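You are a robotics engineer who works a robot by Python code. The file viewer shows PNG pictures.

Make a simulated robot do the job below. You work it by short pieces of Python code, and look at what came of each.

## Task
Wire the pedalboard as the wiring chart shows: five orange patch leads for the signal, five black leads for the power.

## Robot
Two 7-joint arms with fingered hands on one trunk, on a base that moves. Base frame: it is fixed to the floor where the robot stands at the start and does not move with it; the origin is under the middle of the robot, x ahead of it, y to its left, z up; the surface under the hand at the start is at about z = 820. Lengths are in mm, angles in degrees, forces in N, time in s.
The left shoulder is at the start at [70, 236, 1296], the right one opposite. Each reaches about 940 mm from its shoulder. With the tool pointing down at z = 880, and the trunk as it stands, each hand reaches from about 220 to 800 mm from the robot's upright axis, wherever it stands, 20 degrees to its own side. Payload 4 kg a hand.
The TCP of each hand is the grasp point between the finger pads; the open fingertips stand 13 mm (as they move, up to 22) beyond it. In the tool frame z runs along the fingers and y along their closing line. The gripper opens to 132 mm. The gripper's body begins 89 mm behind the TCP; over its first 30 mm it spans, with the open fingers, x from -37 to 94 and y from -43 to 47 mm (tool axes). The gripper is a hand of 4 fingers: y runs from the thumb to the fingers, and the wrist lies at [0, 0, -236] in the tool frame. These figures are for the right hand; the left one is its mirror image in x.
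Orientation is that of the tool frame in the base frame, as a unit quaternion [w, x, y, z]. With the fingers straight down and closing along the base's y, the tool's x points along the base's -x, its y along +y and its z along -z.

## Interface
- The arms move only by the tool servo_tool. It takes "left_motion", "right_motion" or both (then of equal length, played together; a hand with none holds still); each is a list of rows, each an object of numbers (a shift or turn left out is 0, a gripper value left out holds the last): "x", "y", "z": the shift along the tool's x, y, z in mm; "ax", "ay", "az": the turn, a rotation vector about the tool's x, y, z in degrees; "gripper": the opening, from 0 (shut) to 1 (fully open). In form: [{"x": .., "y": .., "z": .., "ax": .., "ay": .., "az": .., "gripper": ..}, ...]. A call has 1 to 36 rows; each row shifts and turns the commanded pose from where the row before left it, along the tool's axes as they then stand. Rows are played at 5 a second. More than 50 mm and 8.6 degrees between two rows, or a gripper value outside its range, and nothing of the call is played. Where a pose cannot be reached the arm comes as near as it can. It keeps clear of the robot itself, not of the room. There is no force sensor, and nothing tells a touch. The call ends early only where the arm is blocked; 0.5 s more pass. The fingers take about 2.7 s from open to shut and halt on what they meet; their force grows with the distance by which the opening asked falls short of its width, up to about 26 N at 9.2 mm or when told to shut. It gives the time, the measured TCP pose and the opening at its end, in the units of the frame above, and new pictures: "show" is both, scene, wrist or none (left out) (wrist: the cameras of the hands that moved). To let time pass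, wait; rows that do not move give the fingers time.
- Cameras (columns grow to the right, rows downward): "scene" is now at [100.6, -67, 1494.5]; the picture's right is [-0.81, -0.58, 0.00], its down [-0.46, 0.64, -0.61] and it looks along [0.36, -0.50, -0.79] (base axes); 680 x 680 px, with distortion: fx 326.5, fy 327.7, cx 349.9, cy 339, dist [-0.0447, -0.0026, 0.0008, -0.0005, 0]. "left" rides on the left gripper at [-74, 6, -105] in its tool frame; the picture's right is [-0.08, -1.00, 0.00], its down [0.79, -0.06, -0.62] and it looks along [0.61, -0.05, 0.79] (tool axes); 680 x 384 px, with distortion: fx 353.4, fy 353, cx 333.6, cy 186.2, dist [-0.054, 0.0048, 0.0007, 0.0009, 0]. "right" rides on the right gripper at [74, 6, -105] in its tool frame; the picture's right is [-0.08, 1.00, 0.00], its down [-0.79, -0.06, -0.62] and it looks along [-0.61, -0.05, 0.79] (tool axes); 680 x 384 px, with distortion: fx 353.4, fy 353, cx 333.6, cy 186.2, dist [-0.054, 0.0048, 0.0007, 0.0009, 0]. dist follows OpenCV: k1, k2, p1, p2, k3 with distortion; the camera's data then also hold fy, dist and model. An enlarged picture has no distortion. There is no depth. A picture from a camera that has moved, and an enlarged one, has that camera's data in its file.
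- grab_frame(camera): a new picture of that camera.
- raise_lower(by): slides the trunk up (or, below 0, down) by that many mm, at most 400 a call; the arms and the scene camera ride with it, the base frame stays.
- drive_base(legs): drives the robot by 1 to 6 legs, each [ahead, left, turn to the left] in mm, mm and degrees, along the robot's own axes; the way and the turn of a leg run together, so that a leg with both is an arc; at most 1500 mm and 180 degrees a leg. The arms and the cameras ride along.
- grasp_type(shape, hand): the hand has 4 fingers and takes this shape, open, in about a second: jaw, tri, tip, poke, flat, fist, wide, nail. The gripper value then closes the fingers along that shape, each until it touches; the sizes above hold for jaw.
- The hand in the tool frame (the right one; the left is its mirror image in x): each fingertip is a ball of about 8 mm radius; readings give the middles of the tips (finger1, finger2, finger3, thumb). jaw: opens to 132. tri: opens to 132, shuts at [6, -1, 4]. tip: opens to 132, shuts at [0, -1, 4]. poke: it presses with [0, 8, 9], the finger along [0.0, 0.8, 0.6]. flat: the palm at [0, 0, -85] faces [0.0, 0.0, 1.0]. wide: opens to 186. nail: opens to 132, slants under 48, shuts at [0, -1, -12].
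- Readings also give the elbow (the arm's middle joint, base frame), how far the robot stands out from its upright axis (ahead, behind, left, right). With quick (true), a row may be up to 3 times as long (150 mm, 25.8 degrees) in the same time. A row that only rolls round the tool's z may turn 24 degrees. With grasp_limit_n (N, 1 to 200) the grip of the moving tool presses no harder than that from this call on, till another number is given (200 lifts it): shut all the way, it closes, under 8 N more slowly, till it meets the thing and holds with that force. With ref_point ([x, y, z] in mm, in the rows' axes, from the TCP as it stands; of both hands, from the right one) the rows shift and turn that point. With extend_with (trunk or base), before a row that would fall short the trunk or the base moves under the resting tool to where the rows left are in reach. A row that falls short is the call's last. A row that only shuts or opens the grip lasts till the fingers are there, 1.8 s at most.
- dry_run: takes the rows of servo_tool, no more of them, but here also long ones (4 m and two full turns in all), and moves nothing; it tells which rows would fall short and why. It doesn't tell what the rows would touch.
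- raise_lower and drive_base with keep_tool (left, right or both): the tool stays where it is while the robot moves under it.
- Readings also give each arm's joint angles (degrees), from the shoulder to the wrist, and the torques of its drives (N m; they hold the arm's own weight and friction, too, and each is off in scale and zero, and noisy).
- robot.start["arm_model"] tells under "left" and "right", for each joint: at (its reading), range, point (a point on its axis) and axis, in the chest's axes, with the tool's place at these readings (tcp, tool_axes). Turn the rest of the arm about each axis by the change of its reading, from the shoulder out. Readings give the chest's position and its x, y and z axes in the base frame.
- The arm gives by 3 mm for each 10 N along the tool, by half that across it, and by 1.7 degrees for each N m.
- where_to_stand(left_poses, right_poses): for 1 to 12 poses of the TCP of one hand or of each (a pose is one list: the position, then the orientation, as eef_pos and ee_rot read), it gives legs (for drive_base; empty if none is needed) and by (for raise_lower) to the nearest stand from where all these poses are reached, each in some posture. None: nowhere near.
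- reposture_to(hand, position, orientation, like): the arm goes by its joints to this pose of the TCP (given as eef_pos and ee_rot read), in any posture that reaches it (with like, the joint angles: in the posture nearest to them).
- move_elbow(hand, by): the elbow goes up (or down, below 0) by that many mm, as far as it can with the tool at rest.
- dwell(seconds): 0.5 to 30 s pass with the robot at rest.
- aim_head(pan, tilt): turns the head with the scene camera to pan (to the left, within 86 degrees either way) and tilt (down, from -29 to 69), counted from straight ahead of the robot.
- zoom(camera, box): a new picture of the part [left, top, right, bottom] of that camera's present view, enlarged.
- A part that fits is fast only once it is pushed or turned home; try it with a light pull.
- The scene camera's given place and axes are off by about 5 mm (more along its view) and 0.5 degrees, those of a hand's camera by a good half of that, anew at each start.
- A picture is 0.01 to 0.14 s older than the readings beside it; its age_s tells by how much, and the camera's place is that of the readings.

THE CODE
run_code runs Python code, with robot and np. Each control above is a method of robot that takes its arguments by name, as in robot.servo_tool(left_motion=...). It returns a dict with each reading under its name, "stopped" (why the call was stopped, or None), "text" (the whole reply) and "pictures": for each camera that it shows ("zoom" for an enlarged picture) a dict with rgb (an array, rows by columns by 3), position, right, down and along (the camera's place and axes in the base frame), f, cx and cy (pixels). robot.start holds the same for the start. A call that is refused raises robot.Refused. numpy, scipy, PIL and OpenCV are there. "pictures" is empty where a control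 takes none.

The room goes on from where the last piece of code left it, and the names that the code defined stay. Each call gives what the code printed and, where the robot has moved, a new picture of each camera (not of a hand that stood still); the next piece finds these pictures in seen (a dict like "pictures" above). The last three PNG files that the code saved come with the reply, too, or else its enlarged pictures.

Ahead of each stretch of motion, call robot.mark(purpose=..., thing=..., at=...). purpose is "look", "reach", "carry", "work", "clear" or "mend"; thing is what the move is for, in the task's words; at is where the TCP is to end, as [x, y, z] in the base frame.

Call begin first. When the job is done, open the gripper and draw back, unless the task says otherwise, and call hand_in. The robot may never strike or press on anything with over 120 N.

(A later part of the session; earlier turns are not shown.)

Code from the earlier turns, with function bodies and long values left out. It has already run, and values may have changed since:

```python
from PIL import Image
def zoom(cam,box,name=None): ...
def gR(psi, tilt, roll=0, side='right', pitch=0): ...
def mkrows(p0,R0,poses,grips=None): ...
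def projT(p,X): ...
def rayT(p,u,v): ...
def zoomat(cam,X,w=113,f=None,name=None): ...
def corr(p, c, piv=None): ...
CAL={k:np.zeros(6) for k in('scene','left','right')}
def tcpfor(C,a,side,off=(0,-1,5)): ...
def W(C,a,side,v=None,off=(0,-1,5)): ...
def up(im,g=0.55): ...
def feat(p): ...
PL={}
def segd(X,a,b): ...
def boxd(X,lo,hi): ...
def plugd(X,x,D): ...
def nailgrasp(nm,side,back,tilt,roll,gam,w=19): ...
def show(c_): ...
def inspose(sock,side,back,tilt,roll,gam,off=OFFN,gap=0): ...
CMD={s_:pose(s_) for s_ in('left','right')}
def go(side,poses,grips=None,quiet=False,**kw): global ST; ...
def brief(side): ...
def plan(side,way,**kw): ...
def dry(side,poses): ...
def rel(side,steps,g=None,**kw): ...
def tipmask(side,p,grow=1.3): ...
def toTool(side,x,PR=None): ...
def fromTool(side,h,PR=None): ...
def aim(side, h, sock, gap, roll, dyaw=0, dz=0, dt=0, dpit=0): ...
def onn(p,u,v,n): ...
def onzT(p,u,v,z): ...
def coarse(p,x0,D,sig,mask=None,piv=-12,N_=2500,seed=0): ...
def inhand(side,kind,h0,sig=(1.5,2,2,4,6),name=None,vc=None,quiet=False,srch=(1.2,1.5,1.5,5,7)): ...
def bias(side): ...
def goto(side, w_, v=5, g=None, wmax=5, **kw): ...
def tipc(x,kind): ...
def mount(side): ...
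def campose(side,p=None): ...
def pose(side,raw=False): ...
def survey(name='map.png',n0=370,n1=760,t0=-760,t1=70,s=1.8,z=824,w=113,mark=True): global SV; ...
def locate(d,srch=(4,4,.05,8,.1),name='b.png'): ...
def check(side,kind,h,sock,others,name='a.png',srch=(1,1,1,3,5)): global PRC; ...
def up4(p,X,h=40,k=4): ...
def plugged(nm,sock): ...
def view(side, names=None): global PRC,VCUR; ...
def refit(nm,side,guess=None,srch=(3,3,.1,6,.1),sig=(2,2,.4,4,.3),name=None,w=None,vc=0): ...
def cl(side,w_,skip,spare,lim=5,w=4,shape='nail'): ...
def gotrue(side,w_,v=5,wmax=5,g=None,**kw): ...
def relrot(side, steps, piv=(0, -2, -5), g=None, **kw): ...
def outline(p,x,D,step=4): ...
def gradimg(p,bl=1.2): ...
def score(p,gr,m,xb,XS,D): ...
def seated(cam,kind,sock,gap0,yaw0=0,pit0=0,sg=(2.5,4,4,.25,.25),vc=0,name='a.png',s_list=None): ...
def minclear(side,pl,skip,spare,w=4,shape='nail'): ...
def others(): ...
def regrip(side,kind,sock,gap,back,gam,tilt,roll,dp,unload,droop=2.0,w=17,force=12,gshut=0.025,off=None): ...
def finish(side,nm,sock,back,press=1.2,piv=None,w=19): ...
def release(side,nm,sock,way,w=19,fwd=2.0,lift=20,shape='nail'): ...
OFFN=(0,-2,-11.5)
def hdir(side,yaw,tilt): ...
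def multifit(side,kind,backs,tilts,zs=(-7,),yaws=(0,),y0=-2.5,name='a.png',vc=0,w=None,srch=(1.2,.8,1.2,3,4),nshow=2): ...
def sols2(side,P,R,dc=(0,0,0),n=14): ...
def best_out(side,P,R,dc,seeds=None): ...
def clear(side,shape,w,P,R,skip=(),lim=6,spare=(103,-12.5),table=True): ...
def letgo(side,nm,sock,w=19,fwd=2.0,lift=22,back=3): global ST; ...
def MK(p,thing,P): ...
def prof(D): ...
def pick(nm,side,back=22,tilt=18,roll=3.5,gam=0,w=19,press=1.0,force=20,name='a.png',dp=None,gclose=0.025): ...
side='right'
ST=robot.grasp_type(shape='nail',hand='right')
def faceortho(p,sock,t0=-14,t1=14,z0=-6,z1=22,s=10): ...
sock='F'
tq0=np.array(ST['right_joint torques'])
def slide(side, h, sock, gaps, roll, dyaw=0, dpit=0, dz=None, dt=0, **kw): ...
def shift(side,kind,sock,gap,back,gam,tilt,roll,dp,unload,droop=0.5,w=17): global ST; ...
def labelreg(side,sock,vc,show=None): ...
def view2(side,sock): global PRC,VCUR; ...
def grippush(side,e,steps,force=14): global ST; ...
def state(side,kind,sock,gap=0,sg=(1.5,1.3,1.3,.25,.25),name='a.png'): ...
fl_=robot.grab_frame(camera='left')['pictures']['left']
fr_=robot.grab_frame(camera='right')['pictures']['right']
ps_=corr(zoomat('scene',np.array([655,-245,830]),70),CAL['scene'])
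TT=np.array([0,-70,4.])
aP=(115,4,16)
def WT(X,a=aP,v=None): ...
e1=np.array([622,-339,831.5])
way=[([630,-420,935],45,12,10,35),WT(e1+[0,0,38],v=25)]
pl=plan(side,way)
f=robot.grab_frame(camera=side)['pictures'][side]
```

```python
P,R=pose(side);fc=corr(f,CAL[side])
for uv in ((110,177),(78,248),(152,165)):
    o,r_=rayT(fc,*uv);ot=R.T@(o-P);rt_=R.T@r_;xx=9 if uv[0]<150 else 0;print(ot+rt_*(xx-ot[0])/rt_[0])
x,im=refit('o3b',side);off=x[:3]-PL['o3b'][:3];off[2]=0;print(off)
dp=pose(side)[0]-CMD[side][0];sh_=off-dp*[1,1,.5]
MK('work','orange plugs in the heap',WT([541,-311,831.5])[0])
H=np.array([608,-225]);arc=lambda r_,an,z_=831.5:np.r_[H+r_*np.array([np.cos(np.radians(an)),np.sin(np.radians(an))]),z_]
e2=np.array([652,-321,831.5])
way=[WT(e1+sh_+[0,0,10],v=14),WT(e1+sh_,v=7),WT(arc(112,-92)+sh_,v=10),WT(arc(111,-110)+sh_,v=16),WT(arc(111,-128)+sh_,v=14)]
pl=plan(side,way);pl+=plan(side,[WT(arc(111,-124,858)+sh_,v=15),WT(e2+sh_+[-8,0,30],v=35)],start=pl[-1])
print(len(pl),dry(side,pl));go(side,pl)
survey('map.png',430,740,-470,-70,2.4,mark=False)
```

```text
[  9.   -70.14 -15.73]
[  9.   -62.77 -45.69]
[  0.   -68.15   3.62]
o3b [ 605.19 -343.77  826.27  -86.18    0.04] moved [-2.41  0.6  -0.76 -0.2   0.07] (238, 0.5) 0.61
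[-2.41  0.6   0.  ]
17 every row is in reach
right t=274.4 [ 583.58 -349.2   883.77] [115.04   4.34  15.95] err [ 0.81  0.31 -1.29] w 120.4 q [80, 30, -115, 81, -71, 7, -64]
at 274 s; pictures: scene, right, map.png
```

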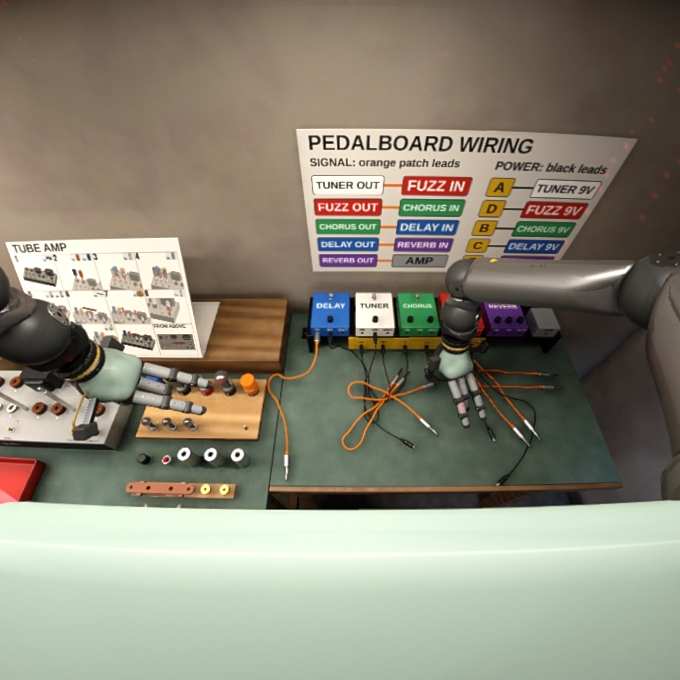

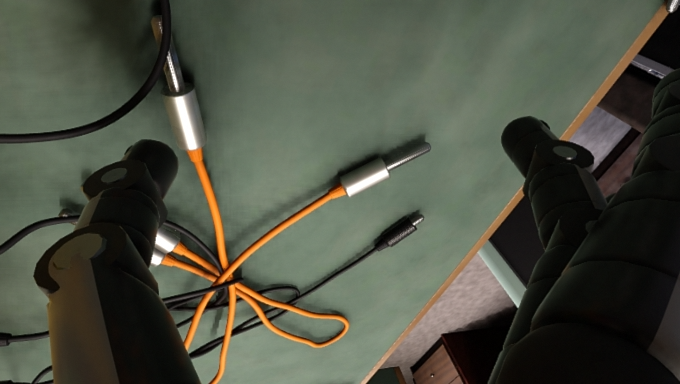

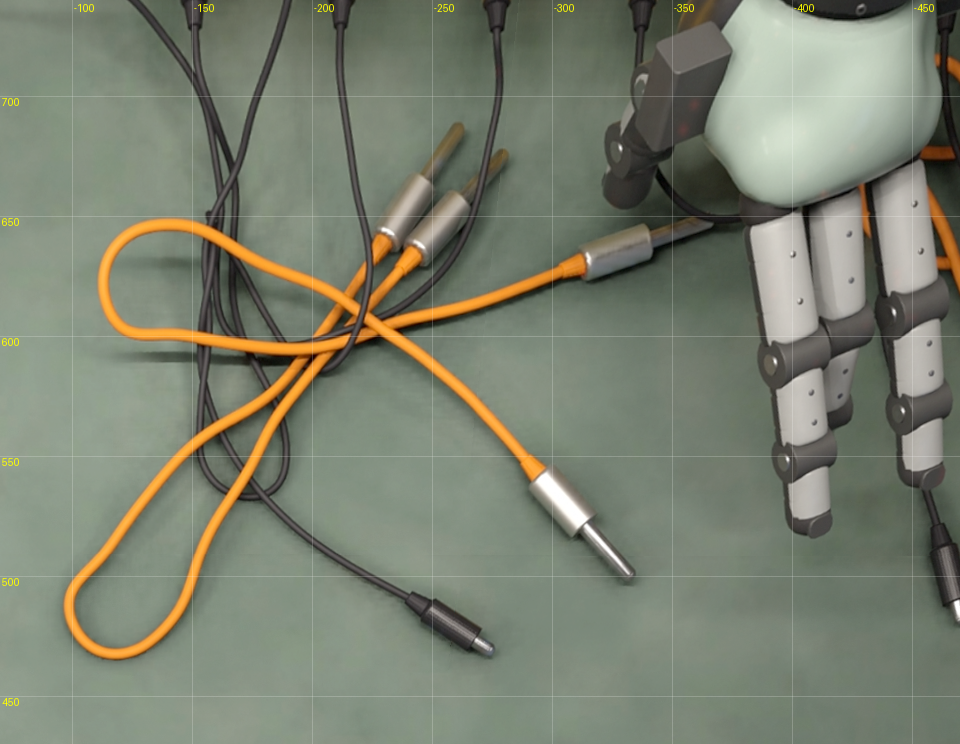

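```python
dp=pose(side)[0]-CMD[side][0];sh_=off-np.array([0,.5,-.5])
Fa=np.array([661.8,-244.9]);da=np.array([.838,-.546]);ra=np.array([-.546,-.838]);pa=lambda s,l,z_=831.5:np.r_[Fa+s*da+l*ra,z_]
way=[WT(e2+sh_+[0,0,10],v=12),WT(e2+sh_,v=7),WT(arc(106,-72)+sh_,v=10),WT(arc(105,-87)+sh_,v=16),WT(arc(105,-101)+sh_,v=14)]
pl=plan(side,way);pl+=plan(side,[WT(arc(104,-96,862)+sh_,v=15),WT(pa(22,0,880)+sh_,v=30)],start=pl[-1])
print(len(pl),dry(side,pl));go(side,pl)
xa,im=refit('o2a',side);xb,im2=refit('o2b',side);Image.fromarray(np.hstack([im,im2])).save('a.png')
survey('map.png',430,740,-470,-70,2.4,mark=False)
```

```text
16 every row is in reach
right t=278.0 [ 619.03 -283.76  903.57] [114.92   4.25  16.01] err [ 1.08  1.28 -0.06] w 120.5 q [83, 19, -117, 72, -71, 14, -60]
o2a [ 660.65 -244.92  826.17  -33.42   -0.02] moved [-1.14 -0.04 -0.82 -0.29 -0.03] (292, 0.47) 0.68
o2b [ 652.02 -260.21  826.1   -42.22    0.01] moved [-1.8   0.34 -0.91 -0.57 -0.01] (268, 0.51) 0.69
at 278 s; pictures: scene, right, a.png, map.png
```

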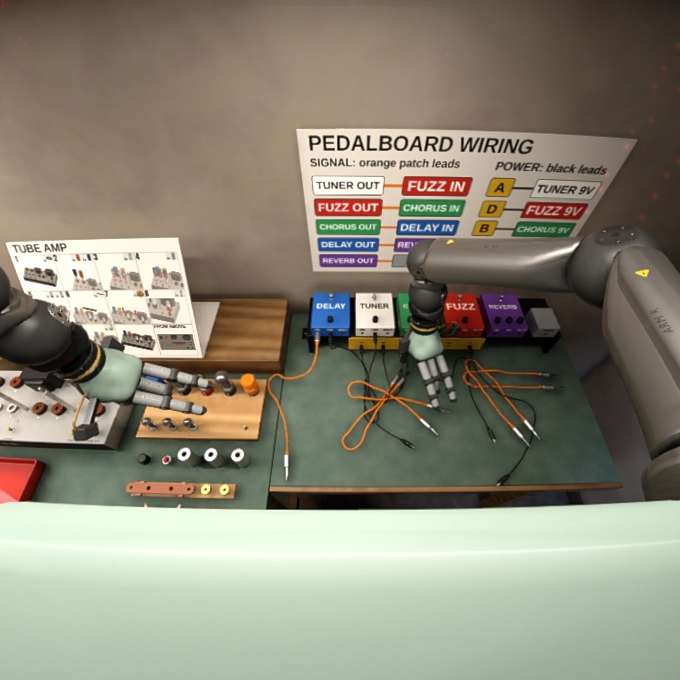

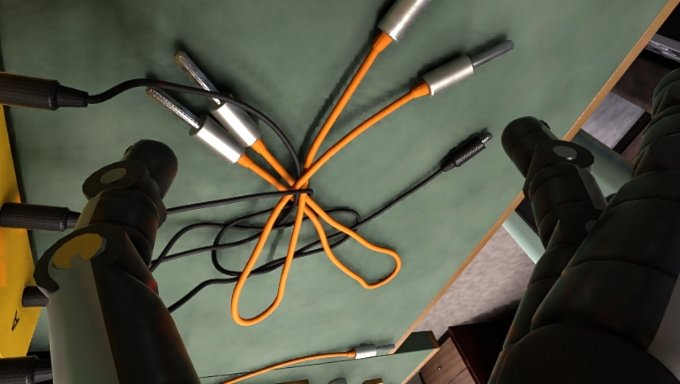

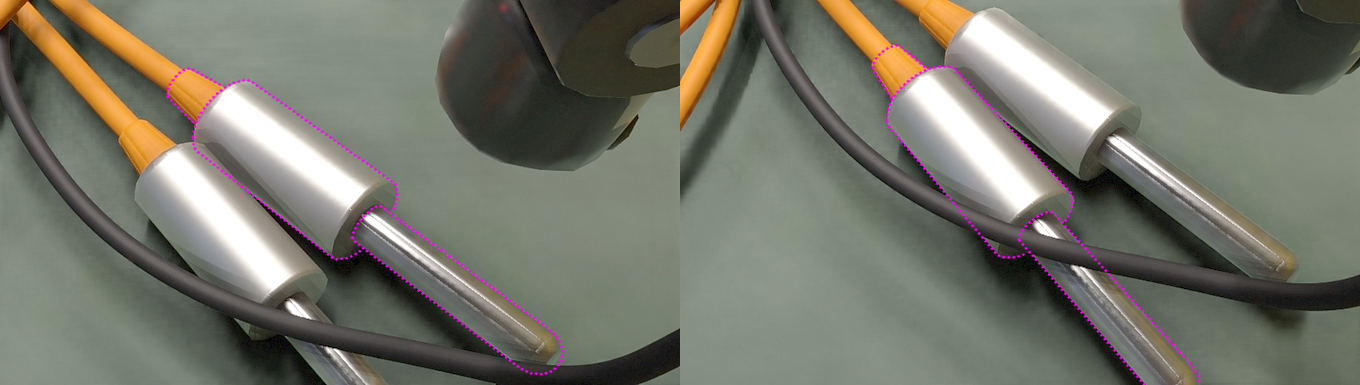

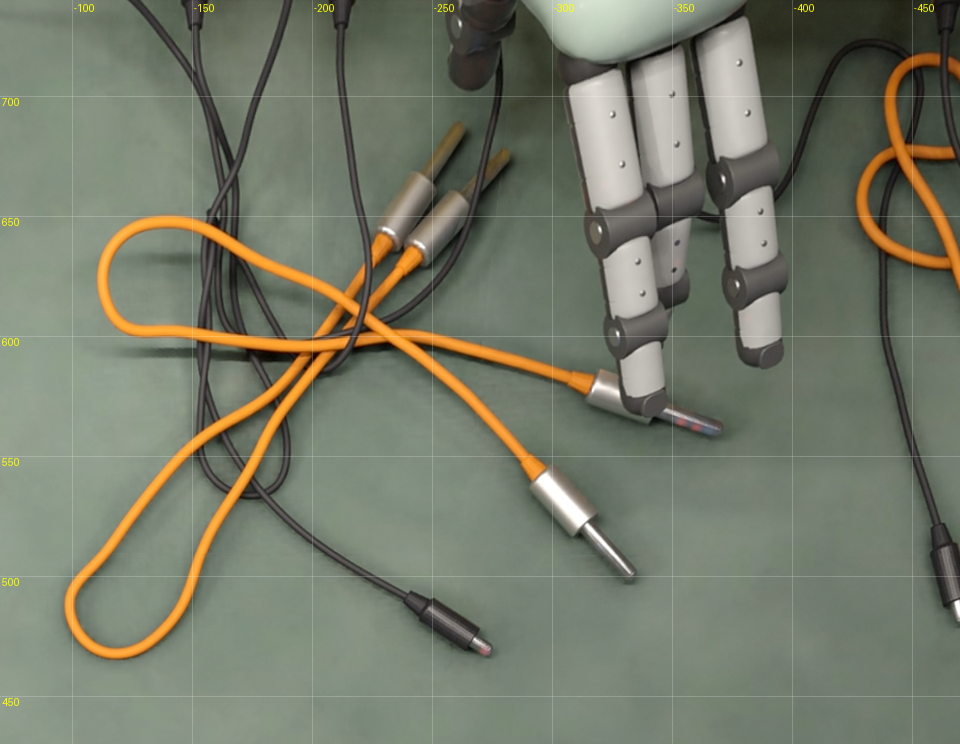

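```python
Fa=xa[:2].copy();dp=np.array([.6,1.0,-.3]);zz=830.8
way=[WT(pa(23,1,851)-dp,v=14),WT(pa(26,10.5,840)-dp,v=7),WT(pa(26,10.9,zz)-dp,v=5),WT(pa(14,17,zz)-dp,v=7),WT(pa(2,27,zz)-dp,v=9),WT(pa(-8,38,zz)-dp,v=9)]
pl=plan(side,way);pl+=plan(side,[WT(pa(-6,34,850),v=10),WT(pa(-12,10,885),v=20)],start=pl[-1])
print(len(pl),dry(side,pl));go(side,pl)
survey('map.png',500,740,-400,-130,3.2,mark=False)
```

```text
19 every row is in reach
right t=282.1 [ 585.58 -275.8   908.45] [114.93   4.19  15.9 ] err [ 0.31 -0.83  0.32] w 120.4 q [82, 22, -115, 82, -72, 9, -55]
at 282 s; pictures: scene, right, map.png
```

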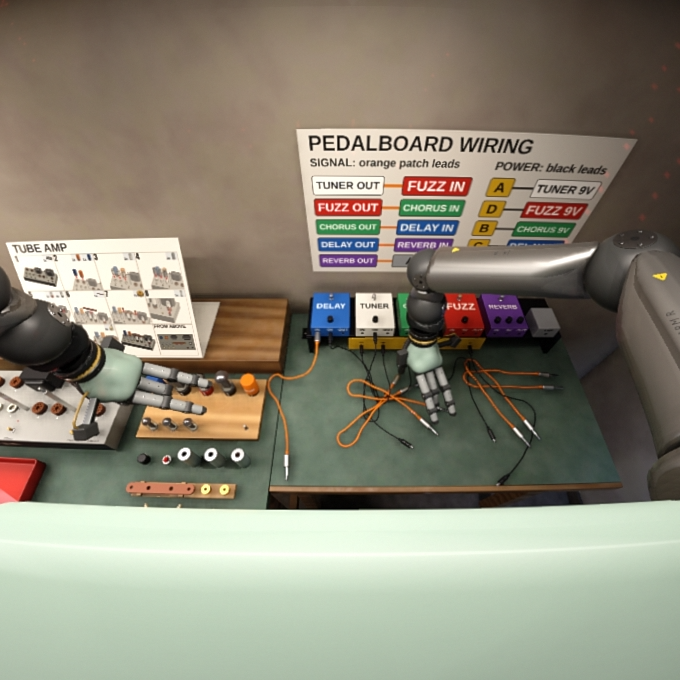

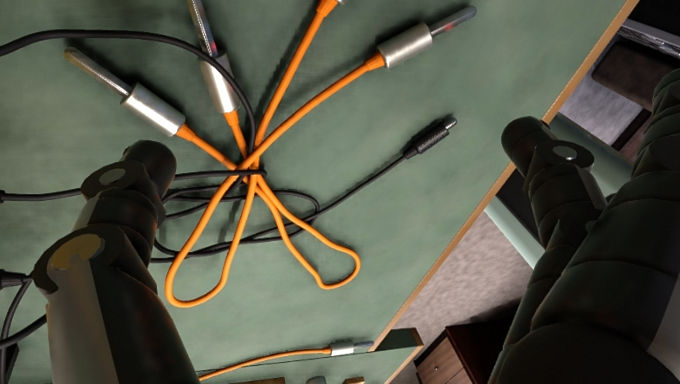

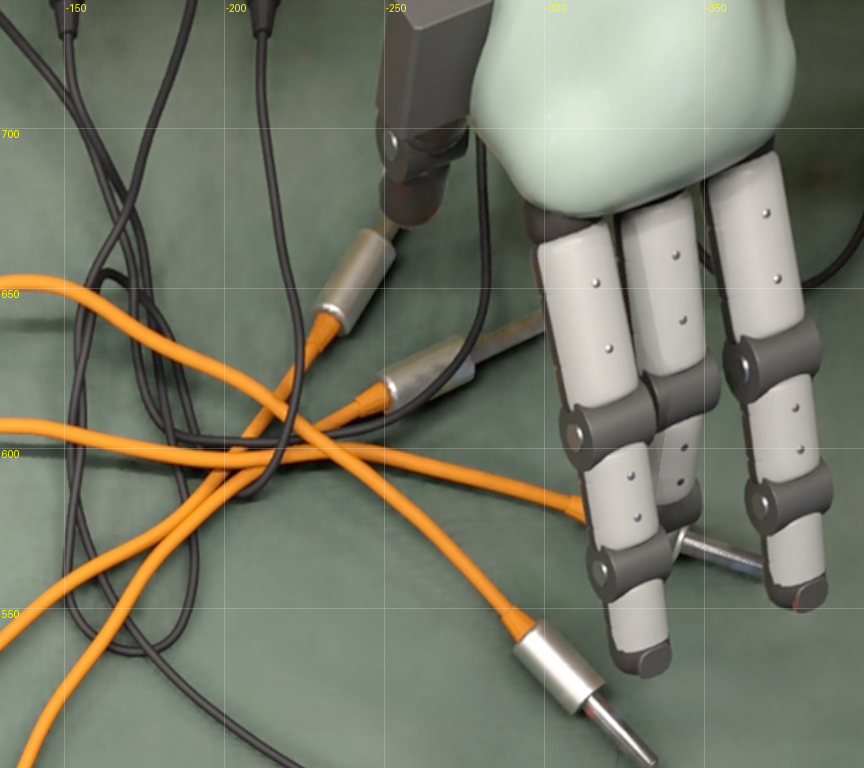

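```python
xa,im=refit('o2a',side,guess=(660.6,-245,-33.4));xb,im2=refit('o2b',side,guess=(626,-277,-66),srch=(4,4,.1,6,.1));Image.fromarray(np.hstack([im,im2])).save('a.png')
PL['o2a']=xa;PL['o2b']=xb
PL['o3a']=np.array([569,-342,827,-105,0.]);locate({'o3b':(521,-313,-137),'k3b':None})
for bk in (8,14):
  for tl in (-10,0):
    for gm in (165,175,185):
        C,a,P,R=nailgrasp('o2a','right',bk,tl,6,gm,22);m,q=best_out('right',P,R,(0,0,0));print(bk,tl,gm,show(clear('right','nail',22,P,R,['o2a'],9)),round(m))
```

```text
o2a [ 660.42 -245.7   825.99  -31.89    0.15] moved [-0.18 -0.7  -1.01  1.51  0.15] (324, 0.5) 0.72
o2b [ 625.4  -273.21  827.2   -63.8    -0.22] moved [-0.6   3.79  0.2   2.2  -0.22] (242, 0.04) 0.58
o3b [ 520.8  -313.28  827.02 -136.41   -0.08] (105, 0.67) 0.75
k3b [ 473.47 -261.98  825.61 -124.52    0.02] (68, 0.42) 0.75
8 -10 165 {'fmid/o2b': -1.7, 'fdist/o2b': -1.2, 'tprox/k3a': 3.9, 'tmid/k3a': 4.4, 'ftip/mat': 5.0, 'ftip/o2b': 6.2} 18
8 -10 175 {'front/o3a': -1.5, 'fmid/o2b': -1.3, 'fdist/o2b': -0.1, 'ftip/mat': 5.0, 'ftip/o2b': 7.5} 20
8 -10 185 {'fmid/o2b': 2.0, 'front/o3a': 2.1, 'fdist/o2b': 2.6, 'ftip/mat': 5.0, 'cam/pedals': 6.9} 23
8 0 165 {'tprox/k3a': -1.8, 'fmid/o2b': -1.6, 'tmid/k3a': -1.3, 'fdist/o2b': -1.0, 'ftip/mat': 4.9, 'cam/pedals': 5.5, 'ftip/o2b': 6.2} 20
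8 0 175 {'cam/pedals': -2.5, 'fmid/o2b': -0.9, 'fdist/o2b': 0.1, 'front/o3a': 2.2, 'cam/plate': 4.5, 'ftip/mat': 4.9, 'ftip/o2b': 7.4, 'tprox/k3a': 8.4} 21
8 0 185 {'cam/pedals': -8.2, 'cam/plate': 1.6, 'fmid/o2b': 2.9, 'fdist/o2b': 3.2, 'cam/knobs': 3.3, 'ftip/mat': 4.9, 'front/o3a': 5.0, 'cam/supply': 8.4} 22
14 -10 165 {'fdist/o2b': -2.3, 'fmid/o2b': -1.6, 'ftip/o2b': 3.1, 'front/o3b': 4.6, 'ftip/mat': 5.0} 17
14 -10 175 {'fmid/o2b': -1.8, 'fdist/o2b': -1.6, 'front/o3a': 1.9, 'ftip/o2b': 4.4, 'ftip/mat': 5.0} 20
14 -10 185 {'front/o3a': -1.3, 'fmid/o2b': -1.1, 'fdist/o2b': -0.2, 'ftip/mat': 5.0, 'ftip/o2b': 6.2} 23
14 0 165 {'fdist/o2b': -2.2, 'fmid/o2b': -1.6, 'ftip/o2b': 3.1, 'tprox/k3a': 3.9, 'tmid/k3a': 4.4, 'ftip/mat': 4.9, 'rear/o3a': 6.7, 'front/o3b': 7.7} 19
14 0 175 {'fmid/o2b': -1.6, 'fdist/o2b': -1.4, 'cam/pedals': 2.6, 'ftip/o2b': 4.4, 'ftip/mat': 4.9, 'front/o3a': 5.0, 'cam/plate': 8.2} 21
14 0 185 {'cam/pedals': -3.1, 'fmid/o2b': -0.6, 'fdist/o2b': 0.2, 'front/o3a': 2.3, 'cam/plate': 4.0, 'ftip/mat': 4.9, 'ftip/o2b': 6.1, 'cam/knobs': 8.8} 22
at 282 s; pictures: a.png, b.png
```

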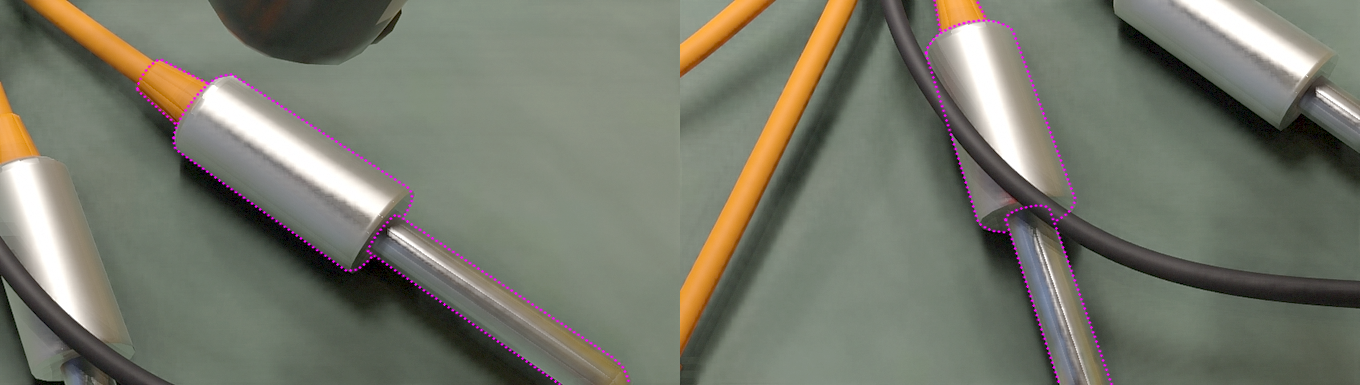

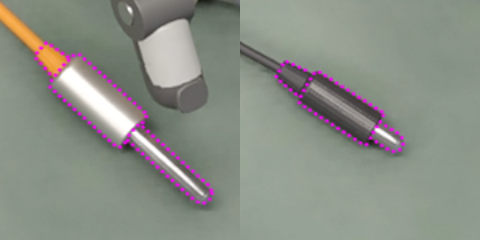

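```python
for gm in (155,165,180):
  for rl in (4,6):
    C,a,P,R=nailgrasp('o2b','right',-20,0,rl,gm,16);m,q=best_out('right',P,R,(0,0,0));print('o2b',gm,rl,np.round(C),show(clear('right','nail',16,P,R,['o2b'],9)),round(m))
for bk in (12,20):
  for gm in (10,20,30):
    C,a,P,R=nailgrasp('o2a','right',bk,16,4,gm,24);m,q=best_out('right',P,R,(0,0,0));print('o2a',bk,gm,np.round(C),show(clear('right','nail',24,P,R,['o2a','o2b'],14)),round(m))
```

```text
o2b 155 4 [ 634. -291.  830.] {'rear/o3b': -0.5, 'ftip/mat': 3.1, 'fdist/mat': 7.4} 25
o2b 155 6 [ 634. -291.  831.] {'rear/o3b': 3.2, 'ftip/mat': 4.3, 'fdist/mat': 8.9} 25
o2b 165 4 [ 634. -291.  830.] {'front/o3b': 2.7, 'ftip/mat': 3.1, 'tprox/k1b': 4.4, 'tmid/k1b': 4.9, 'fdist/mat': 7.4} 22
o2b 165 6 [ 634. -291.  831.] {'tprox/k1b': 3.8, 'tmid/k1b': 4.3, 'ftip/mat': 4.3, 'front/o3b': 5.6, 'fdist/mat': 8.9} 22
o2b 180 4 [ 634. -291.  830.] {'front/o3b': -0.3, 'ftip/mat': 3.1, 'tprox/k1b': 6.4, 'rear/o3a': 6.9, 'tmid/k1b': 6.9, 'fdist/mat': 7.4, 'tmid/o2a': 8.3} 21
o2b 180 6 [ 634. -291.  831.] {'front/o3b': 3.3, 'ftip/mat': 4.3, 'tprox/k1b': 5.7, 'tmid/k1b': 6.2, 'tmid/o2a': 7.6, 'fdist/mat': 8.9} 19
o2a 12 10 [ 650. -239.  830.] {'ftip/mat': 3.8, 'front/k2a': 4.0, 'rear/mat': 4.6, 'fdist/mat': 7.9, 'fmid/mat': 10.4} 29
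o2a 12 20 [ 650. -239.  830.] {'ftip/mat': 3.8, 'rear/mat': 4.6, 'fdist/mat': 7.9, 'front/k2a': 9.4, 'fmid/mat': 10.4} 32
o2a 12 30 [ 650. -239.  830.] {'ftip/mat': 3.8, 'rear/mat': 4.6, 'fdist/mat': 7.9, 'fmid/mat': 10.4} 36
o2a 20 10 [ 643. -235.  830.] {'ftip/mat': 3.8, 'front/k2a': 4.0, 'rear/mat': 4.6, 'fdist/mat': 7.9, 'fmid/mat': 10.4} 29
o2a 20 20 [ 643. -235.  830.] {'ftip/mat': 3.8, 'rear/mat': 4.6, 'fdist/mat': 7.9, 'fmid/mat': 10.4} 32
o2a 20 30 [ 643. -235.  830.] {'ftip/mat': 3.8, 'rear/mat': 4.6, 'fdist/mat': 7.9, 'fmid/mat': 10.4} 36
at 282 s; pictures: none, as the robot has not moved
```

```python
C,a,P,R=nailgrasp('o2b',side,-20,0,6,160,17);dp=np.array([.5,0,0])
MK('reach','orange plug under the black cable',P)
pl=plan(side,[W(C+[-8,-6,62],a,side,8,OFFN)],wmax=3)
rows=mkrows(*CMD[side],pl,[17/132]*len(pl))+[dict(gripper=17/132)]
pl2=plan(side,[W(C+[-3,-6,36],a,side,12,OFFN)],start=pl[-1]);rows+=mkrows(*pl[-1],pl2)
print(len(rows),minclear(side,pl[-2:]+pl2,[],(103,-12),17))
ST=robot.servo_tool(right_motion=rows);CMD[side]=pl2[-1];print(ST['stopped']);brief(side)
x,im=refit('o2b',side,name='a.png')
```

```text
13 [30, 30, 30, 30, 25.6]
None
right t=285.1 [ 627.98 -297.74  856.48] [96.25  0.5   5.92] err [-0.07 -0.24  0.94] w 18.0 q [77, 26, -115, 78, -62, -1, -43]
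o2b [ 624.85 -272.7   827.24  -63.98   -0.65] moved [-0.55  0.51  0.04 -0.18 -0.43] (210, 0.42) 0.63
at 285 s; pictures: scene, right, a.png
```

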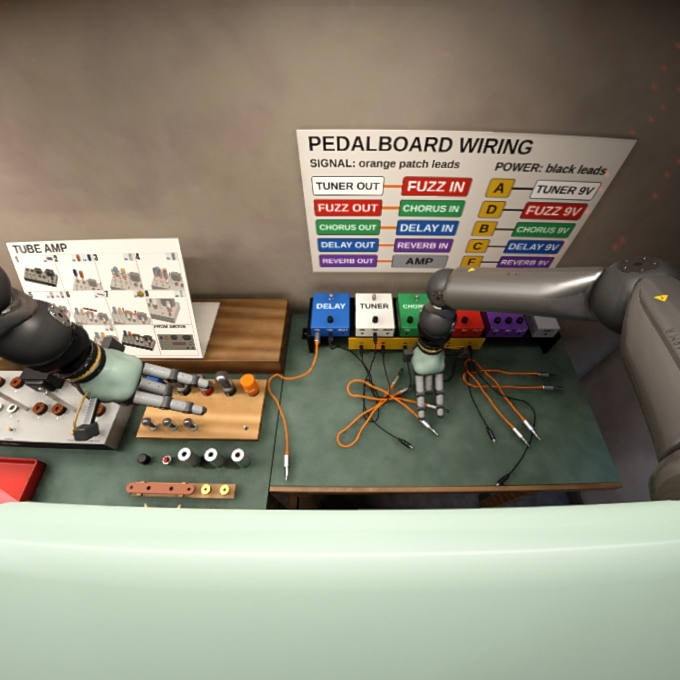

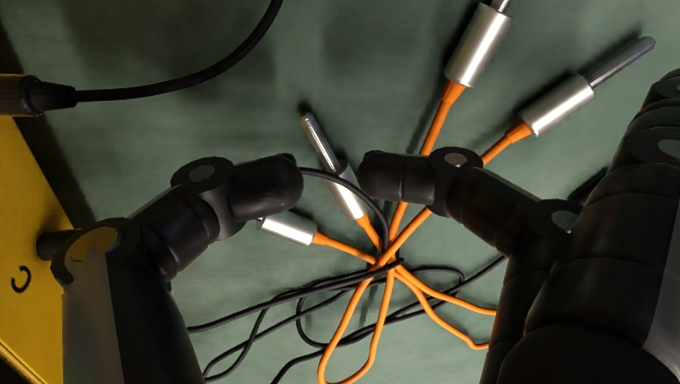

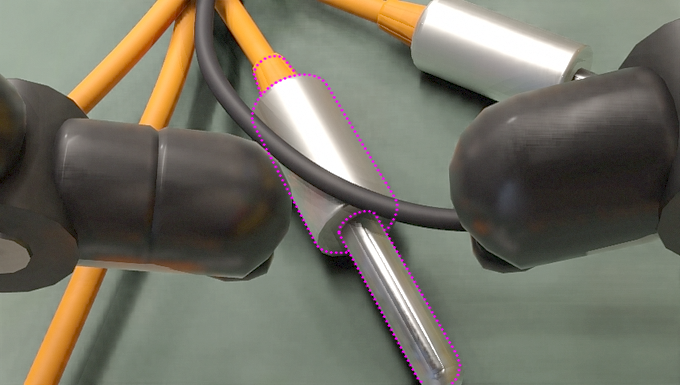

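```python
x[2]=826.6;x[4]=0;PL['o2b']=x
C,a,P,R=nailgrasp('o2b',side,-18.5,0,5.5,160,17);dp=np.array([0,-.2,.6])
pl=plan(side,[W(C+[-1,-4,10]-dp,a,side,10,OFFN),W(C+[0,0,-1.2]-dp,a,side,5,OFFN)])
rows=mkrows(*CMD[side],pl)+[dict(gripper=0.0)]
ST=robot.servo_tool(right_motion=rows,grasp_limit_n=7);CMD[side]=pl[-1];print(ST['stopped']);brief(side)
Image.fromarray(up(zoom(side,[220,90,450,220])['rgb'])).save('a.png')
```

```text
None
right t=288.1 [ 629.27 -289.34  818.17] [95.8   0.44  5.29] err [-0.62  0.1   0.6 ] w 3.2 q [73, 22, -116, 72, -58, -2, -45]
at 288 s; pictures: scene, right, a.png
```

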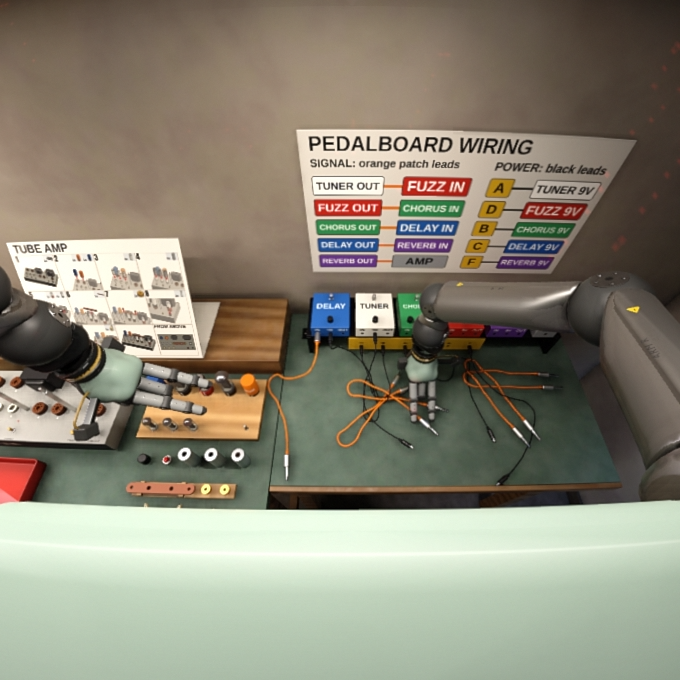

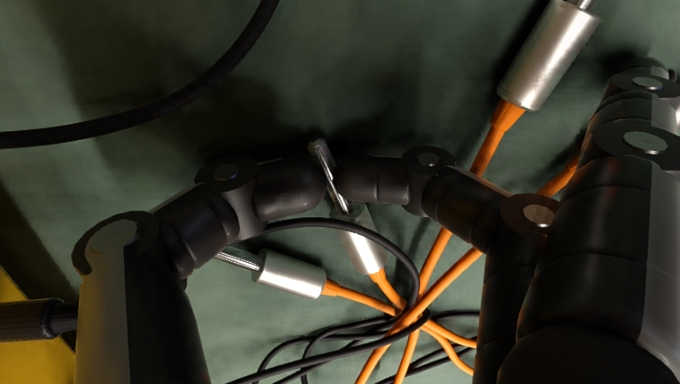

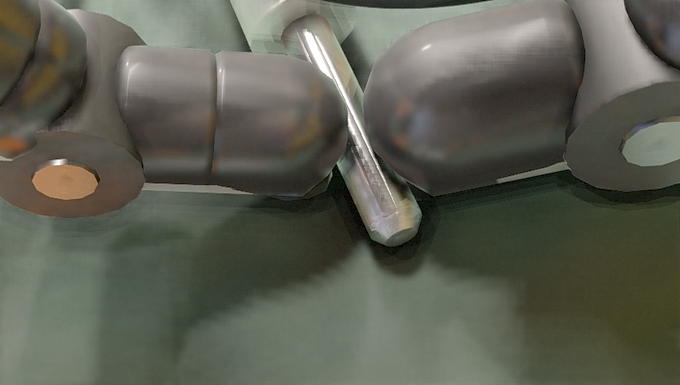

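```python
MK('carry','orange plug onto the free mat',tcpfor([582,-420,831],(82,0,5),side,OFFN))
pl=plan(side,[W([631,-296,836],(96,0,8),side,5,OFFN),W([628,-322,843],(96,0,10),side,10,OFFN)])
print(minclear(side,pl,['o2b'],(95,-6)));go(side,pl)
Image.fromarray(up(zoom(side,[220,90,450,220])['rgb'])).save('a.png')
```

```text
[2.1, 5.1, 7.8, 9.4, 11.5, 10.2]
right t=289.8 [ 625.16 -322.49  832.4 ] [95.99  0.37  9.85] err [ 1.11 -0.08  0.37] w 1.0 q [75, 25, -116, 70, -62, 4, -48]
at 290 s; pictures: scene, right, a.png
```

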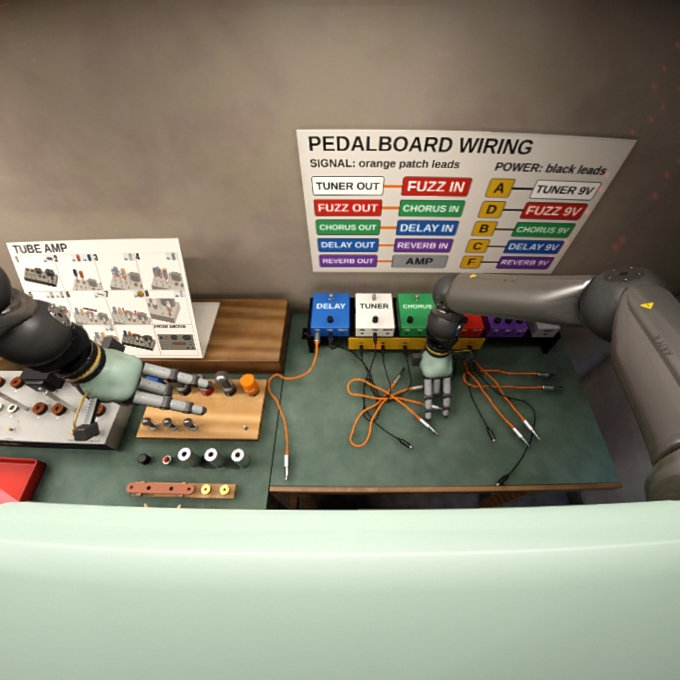

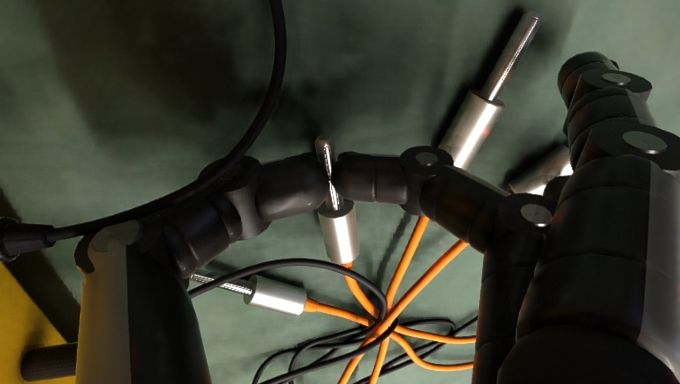

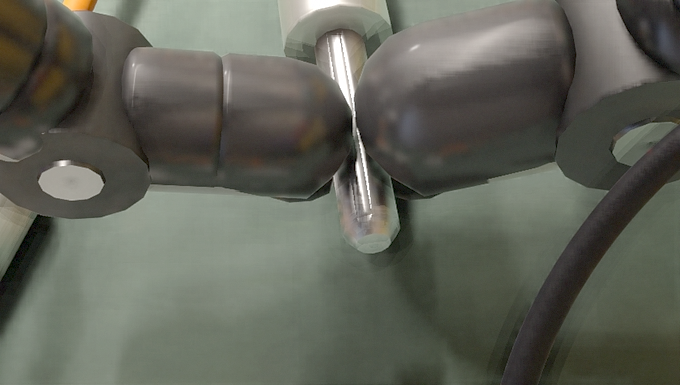

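```python
pl=plan(side,[W([610,-338,860],(90,0,9),side,14,OFFN),W([592,-388,858],(84,0,8),side,20,OFFN),W([583,-416,840],(82,0,7),side,14,OFFN),W([582,-420,832],(82,0,6),side,6,OFFN)])
print(minclear(side,pl,['o2b'],(95,-6)));go(side,pl)
Image.fromarray(up(zoom(side,[220,90,450,220])['rgb'])).save('a.png')
```

```text
[14.0, 23.8, 28.1, 29.2, 29.4, 26.8, 19.9, 10.8, 5.9, 3.2]
right t=292.2 [ 579.2  -418.99  821.46] [81.82  0.46  6.2 ] err [0.36 0.56 0.69] w 0.4 q [73, 43, -116, 84, -55, -4, -41]
at 292 s; pictures: scene, right, a.png
```

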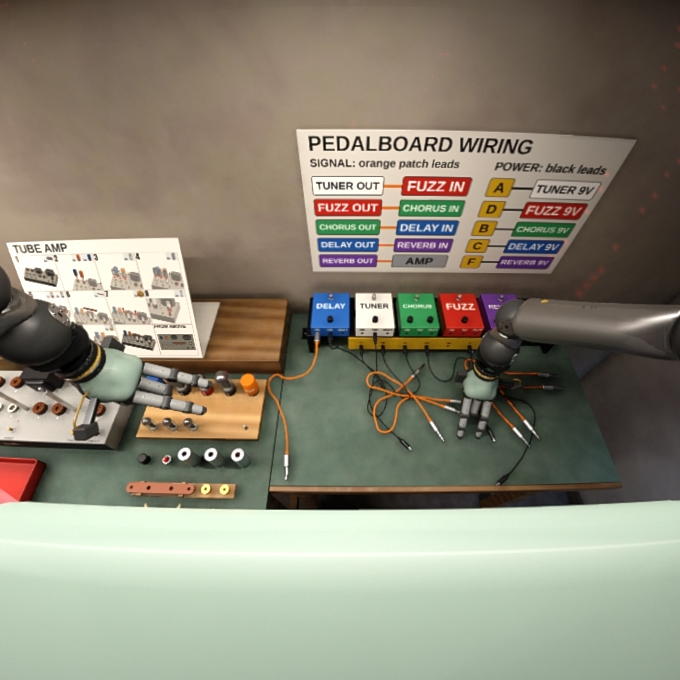

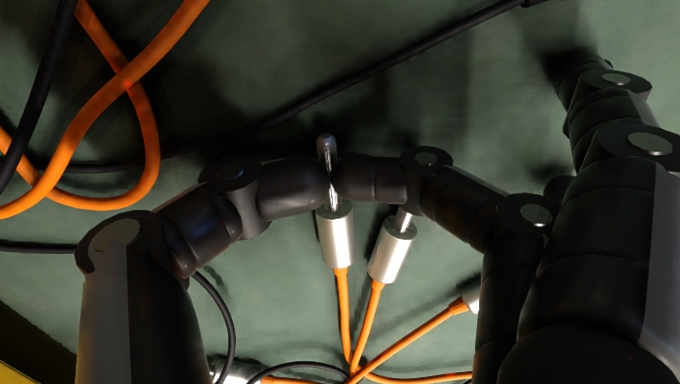

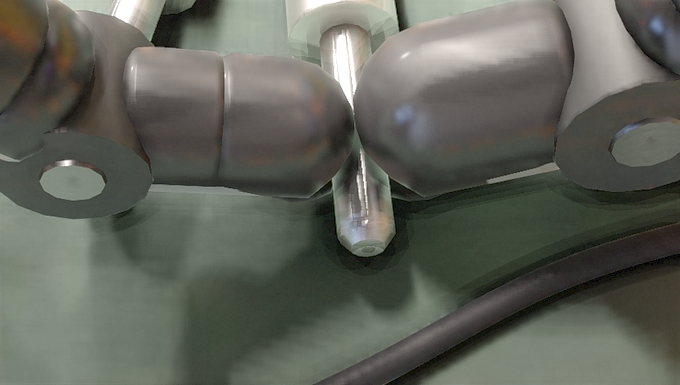

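```python
survey('map.png',420,745,-520,-100,2.8,mark=False)
```

```text
at 292 s; pictures: map.png
```

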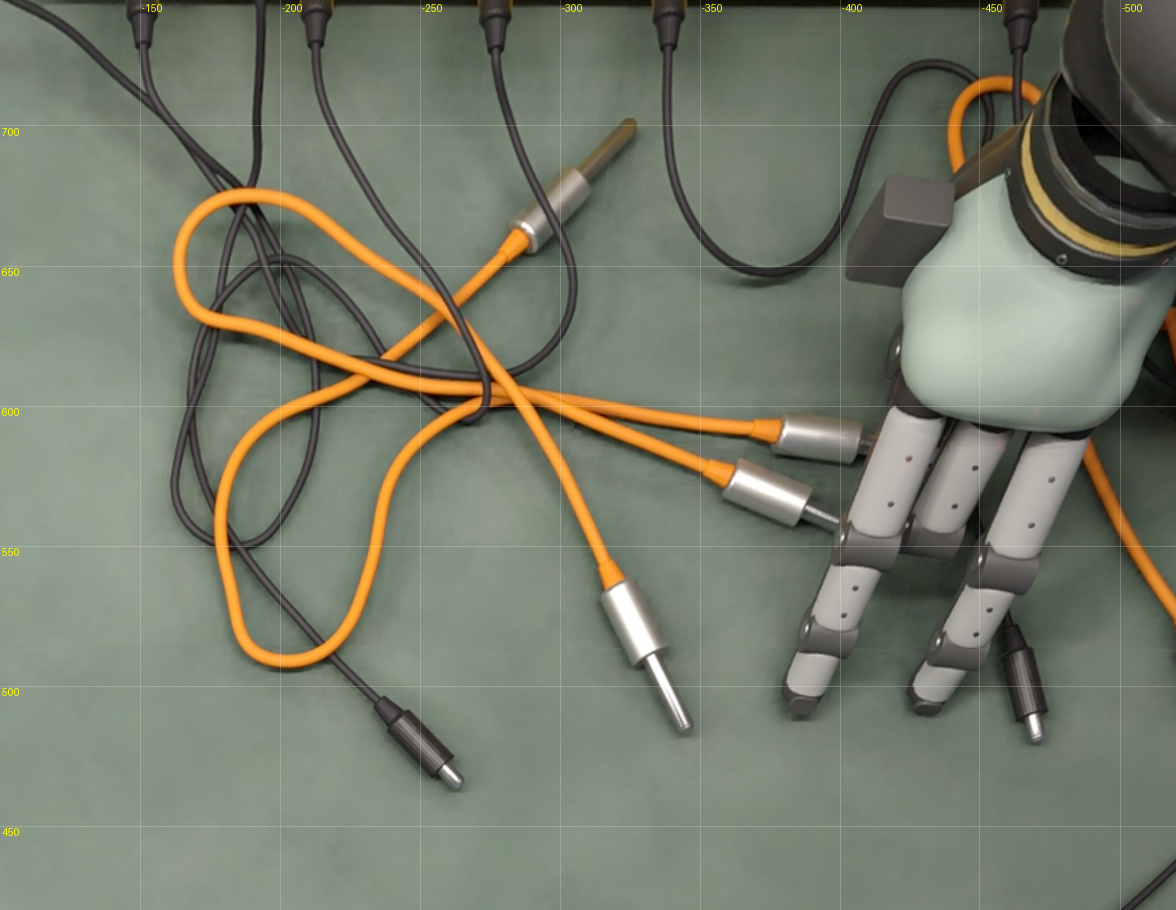

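```python
locate({'o2a':(679,-306,-44),'o3a':(563,-386,-112),'o3b':(512,-332,-154),'k3b':(472,-256,-137)})
for bk in (18,24):
  for tl in (16,26):
    for gm in (25,32,40):
        C,a,P,R=nailgrasp('o2a','right',bk,tl,4,gm,26);print('o2a',bk,tl,gm,np.round(C),show(clear('right','nail',26,P,R,['o2a','o2b'],14)))
```

```text
o2a [ 678.66 -304.86  827.02  -43.94    0.06] (84, 0.42) 0.72
o3a [ 562.79 -385.44  827.   -112.94   -0.02] (91, 0.31) 0.66
o3b [ 509.74 -331.92  827.02 -152.92   -0.02] (104, 0.62) 0.66
k3b [ 470.53 -257.97  825.62 -135.53    0.11] (68, 0.45) 0.74
o2a 18 16 25 [ 666. -292.  831.] {'front/k3a': -4.2, 'ftip/mat': 3.9, 'rear/mat': 4.7, 'fdist/mat': 8.0, 'front/supply': 9.7, 'fmid/mat': 10.5}
o2a 18 16 32 [ 666. -292.  831.] {'front/k3a': -4.3, 'ftip/mat': 3.9, 'rear/mat': 4.7, 'fdist/mat': 8.0, 'fmid/mat': 10.5}
o2a 18 16 40 [ 666. -292.  831.] {'ftip/mat': 3.9, 'rear/mat': 4.7, 'front/k3a': 6.9, 'fdist/mat': 8.0, 'fmid/mat': 10.5}
o2a 18 26 25 [ 666. -292.  831.] {'front/k3a': -5.3, 'rear/mat': 1.0, 'ftip/mat': 4.0, 'fdist/mat': 7.9, 'fmid/mat': 10.2, 'front/supply': 11.3}
o2a 18 26 32 [ 666. -292.  831.] {'front/k3a': -2.9, 'rear/mat': 1.0, 'ftip/mat': 4.0, 'fdist/mat': 7.9, 'fmid/mat': 10.2}
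o2a 18 26 40 [ 666. -292.  831.] {'rear/mat': 1.0, 'ftip/mat': 4.0, 'fdist/mat': 7.9, 'front/k3a': 9.5, 'fmid/mat': 10.2}
o2a 24 16 25 [ 661. -288.  831.] {'front/k3a': -5.9, 'ftip/mat': 3.9, 'rear/mat': 4.7, 'fdist/mat': 8.0, 'fmid/mat': 10.5}
o2a 24 16 32 [ 661. -288.  831.] {'front/k3a': -0.4, 'ftip/mat': 3.9, 'rear/mat': 4.7, 'fdist/mat': 8.0, 'fmid/mat': 10.5}
o2a 24 16 40 [ 661. -288.  831.] {'ftip/mat': 3.9, 'rear/mat': 4.7, 'fdist/mat': 8.0, 'fmid/mat': 10.5, 'front/k3a': 11.6}
o2a 24 26 25 [ 661. -288.  831.] {'front/k3a': -6.4, 'rear/mat': 1.0, 'ftip/mat': 4.0, 'fdist/mat': 7.9, 'fmid/mat': 10.2}
o2a 24 26 32 [ 661. -288.  831.] {'rear/mat': 1.0, 'front/k3a': 2.2, 'ftip/mat': 4.0, 'fdist/mat': 7.9, 'fmid/mat': 10.2}
o2a 24 26 40 [ 661. -288.  831.] {'rear/mat': 1.0, 'ftip/mat': 4.0, 'fdist/mat': 7.9, 'fmid/mat': 10.2}
at 292 s; pictures: b.png
```

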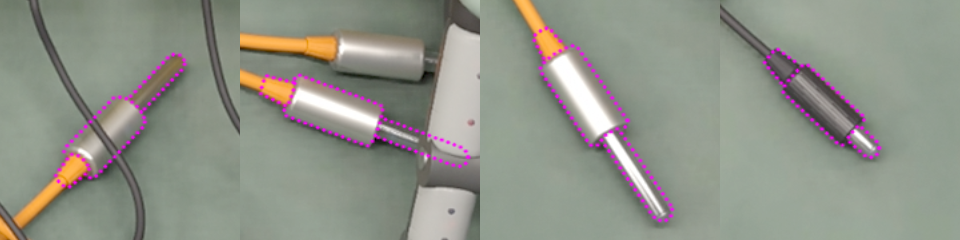

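```python
PL['k4b']=np.array([488.5,-468,825.5,-165.5,0]);PL['k5b']=np.array([388,-457,825.5,125,0])
MK('carry','orange plug onto the free mat',tcpfor([455,-405,831],(35,0,5),side,OFFN))
pl=plan(side,[W([574,-422,856],(78,0,7),side,12,OFFN),W([520,-420,866],(55,0,7),side,18,OFFN),W([462,-405,850],(36,0,7),side,16,OFFN),W([452,-403,834],(34,0,6),side,8,OFFN)])
print(minclear(side,pl,['o2b'],(95,-6)),dry(side,pl));go(side,pl)
survey('map.png',390,745,-520,-100,2.6,mark=False)
```

```text
[8.5, 17.8, 22.8, 26.9, 28.8, 30, 30, 30, 27.7, 20.9, 15.5, 8.9, 5.2] every row is in reach
right t=295.0 [ 450.15 -401.01  820.69] [34.19  0.22  6.5 ] err [-0.07 -0.66 -2.09] w 0.4 q [64, 59, -112, 110, -49, -20, 9]
at 295 s; pictures: scene, right, map.png
```

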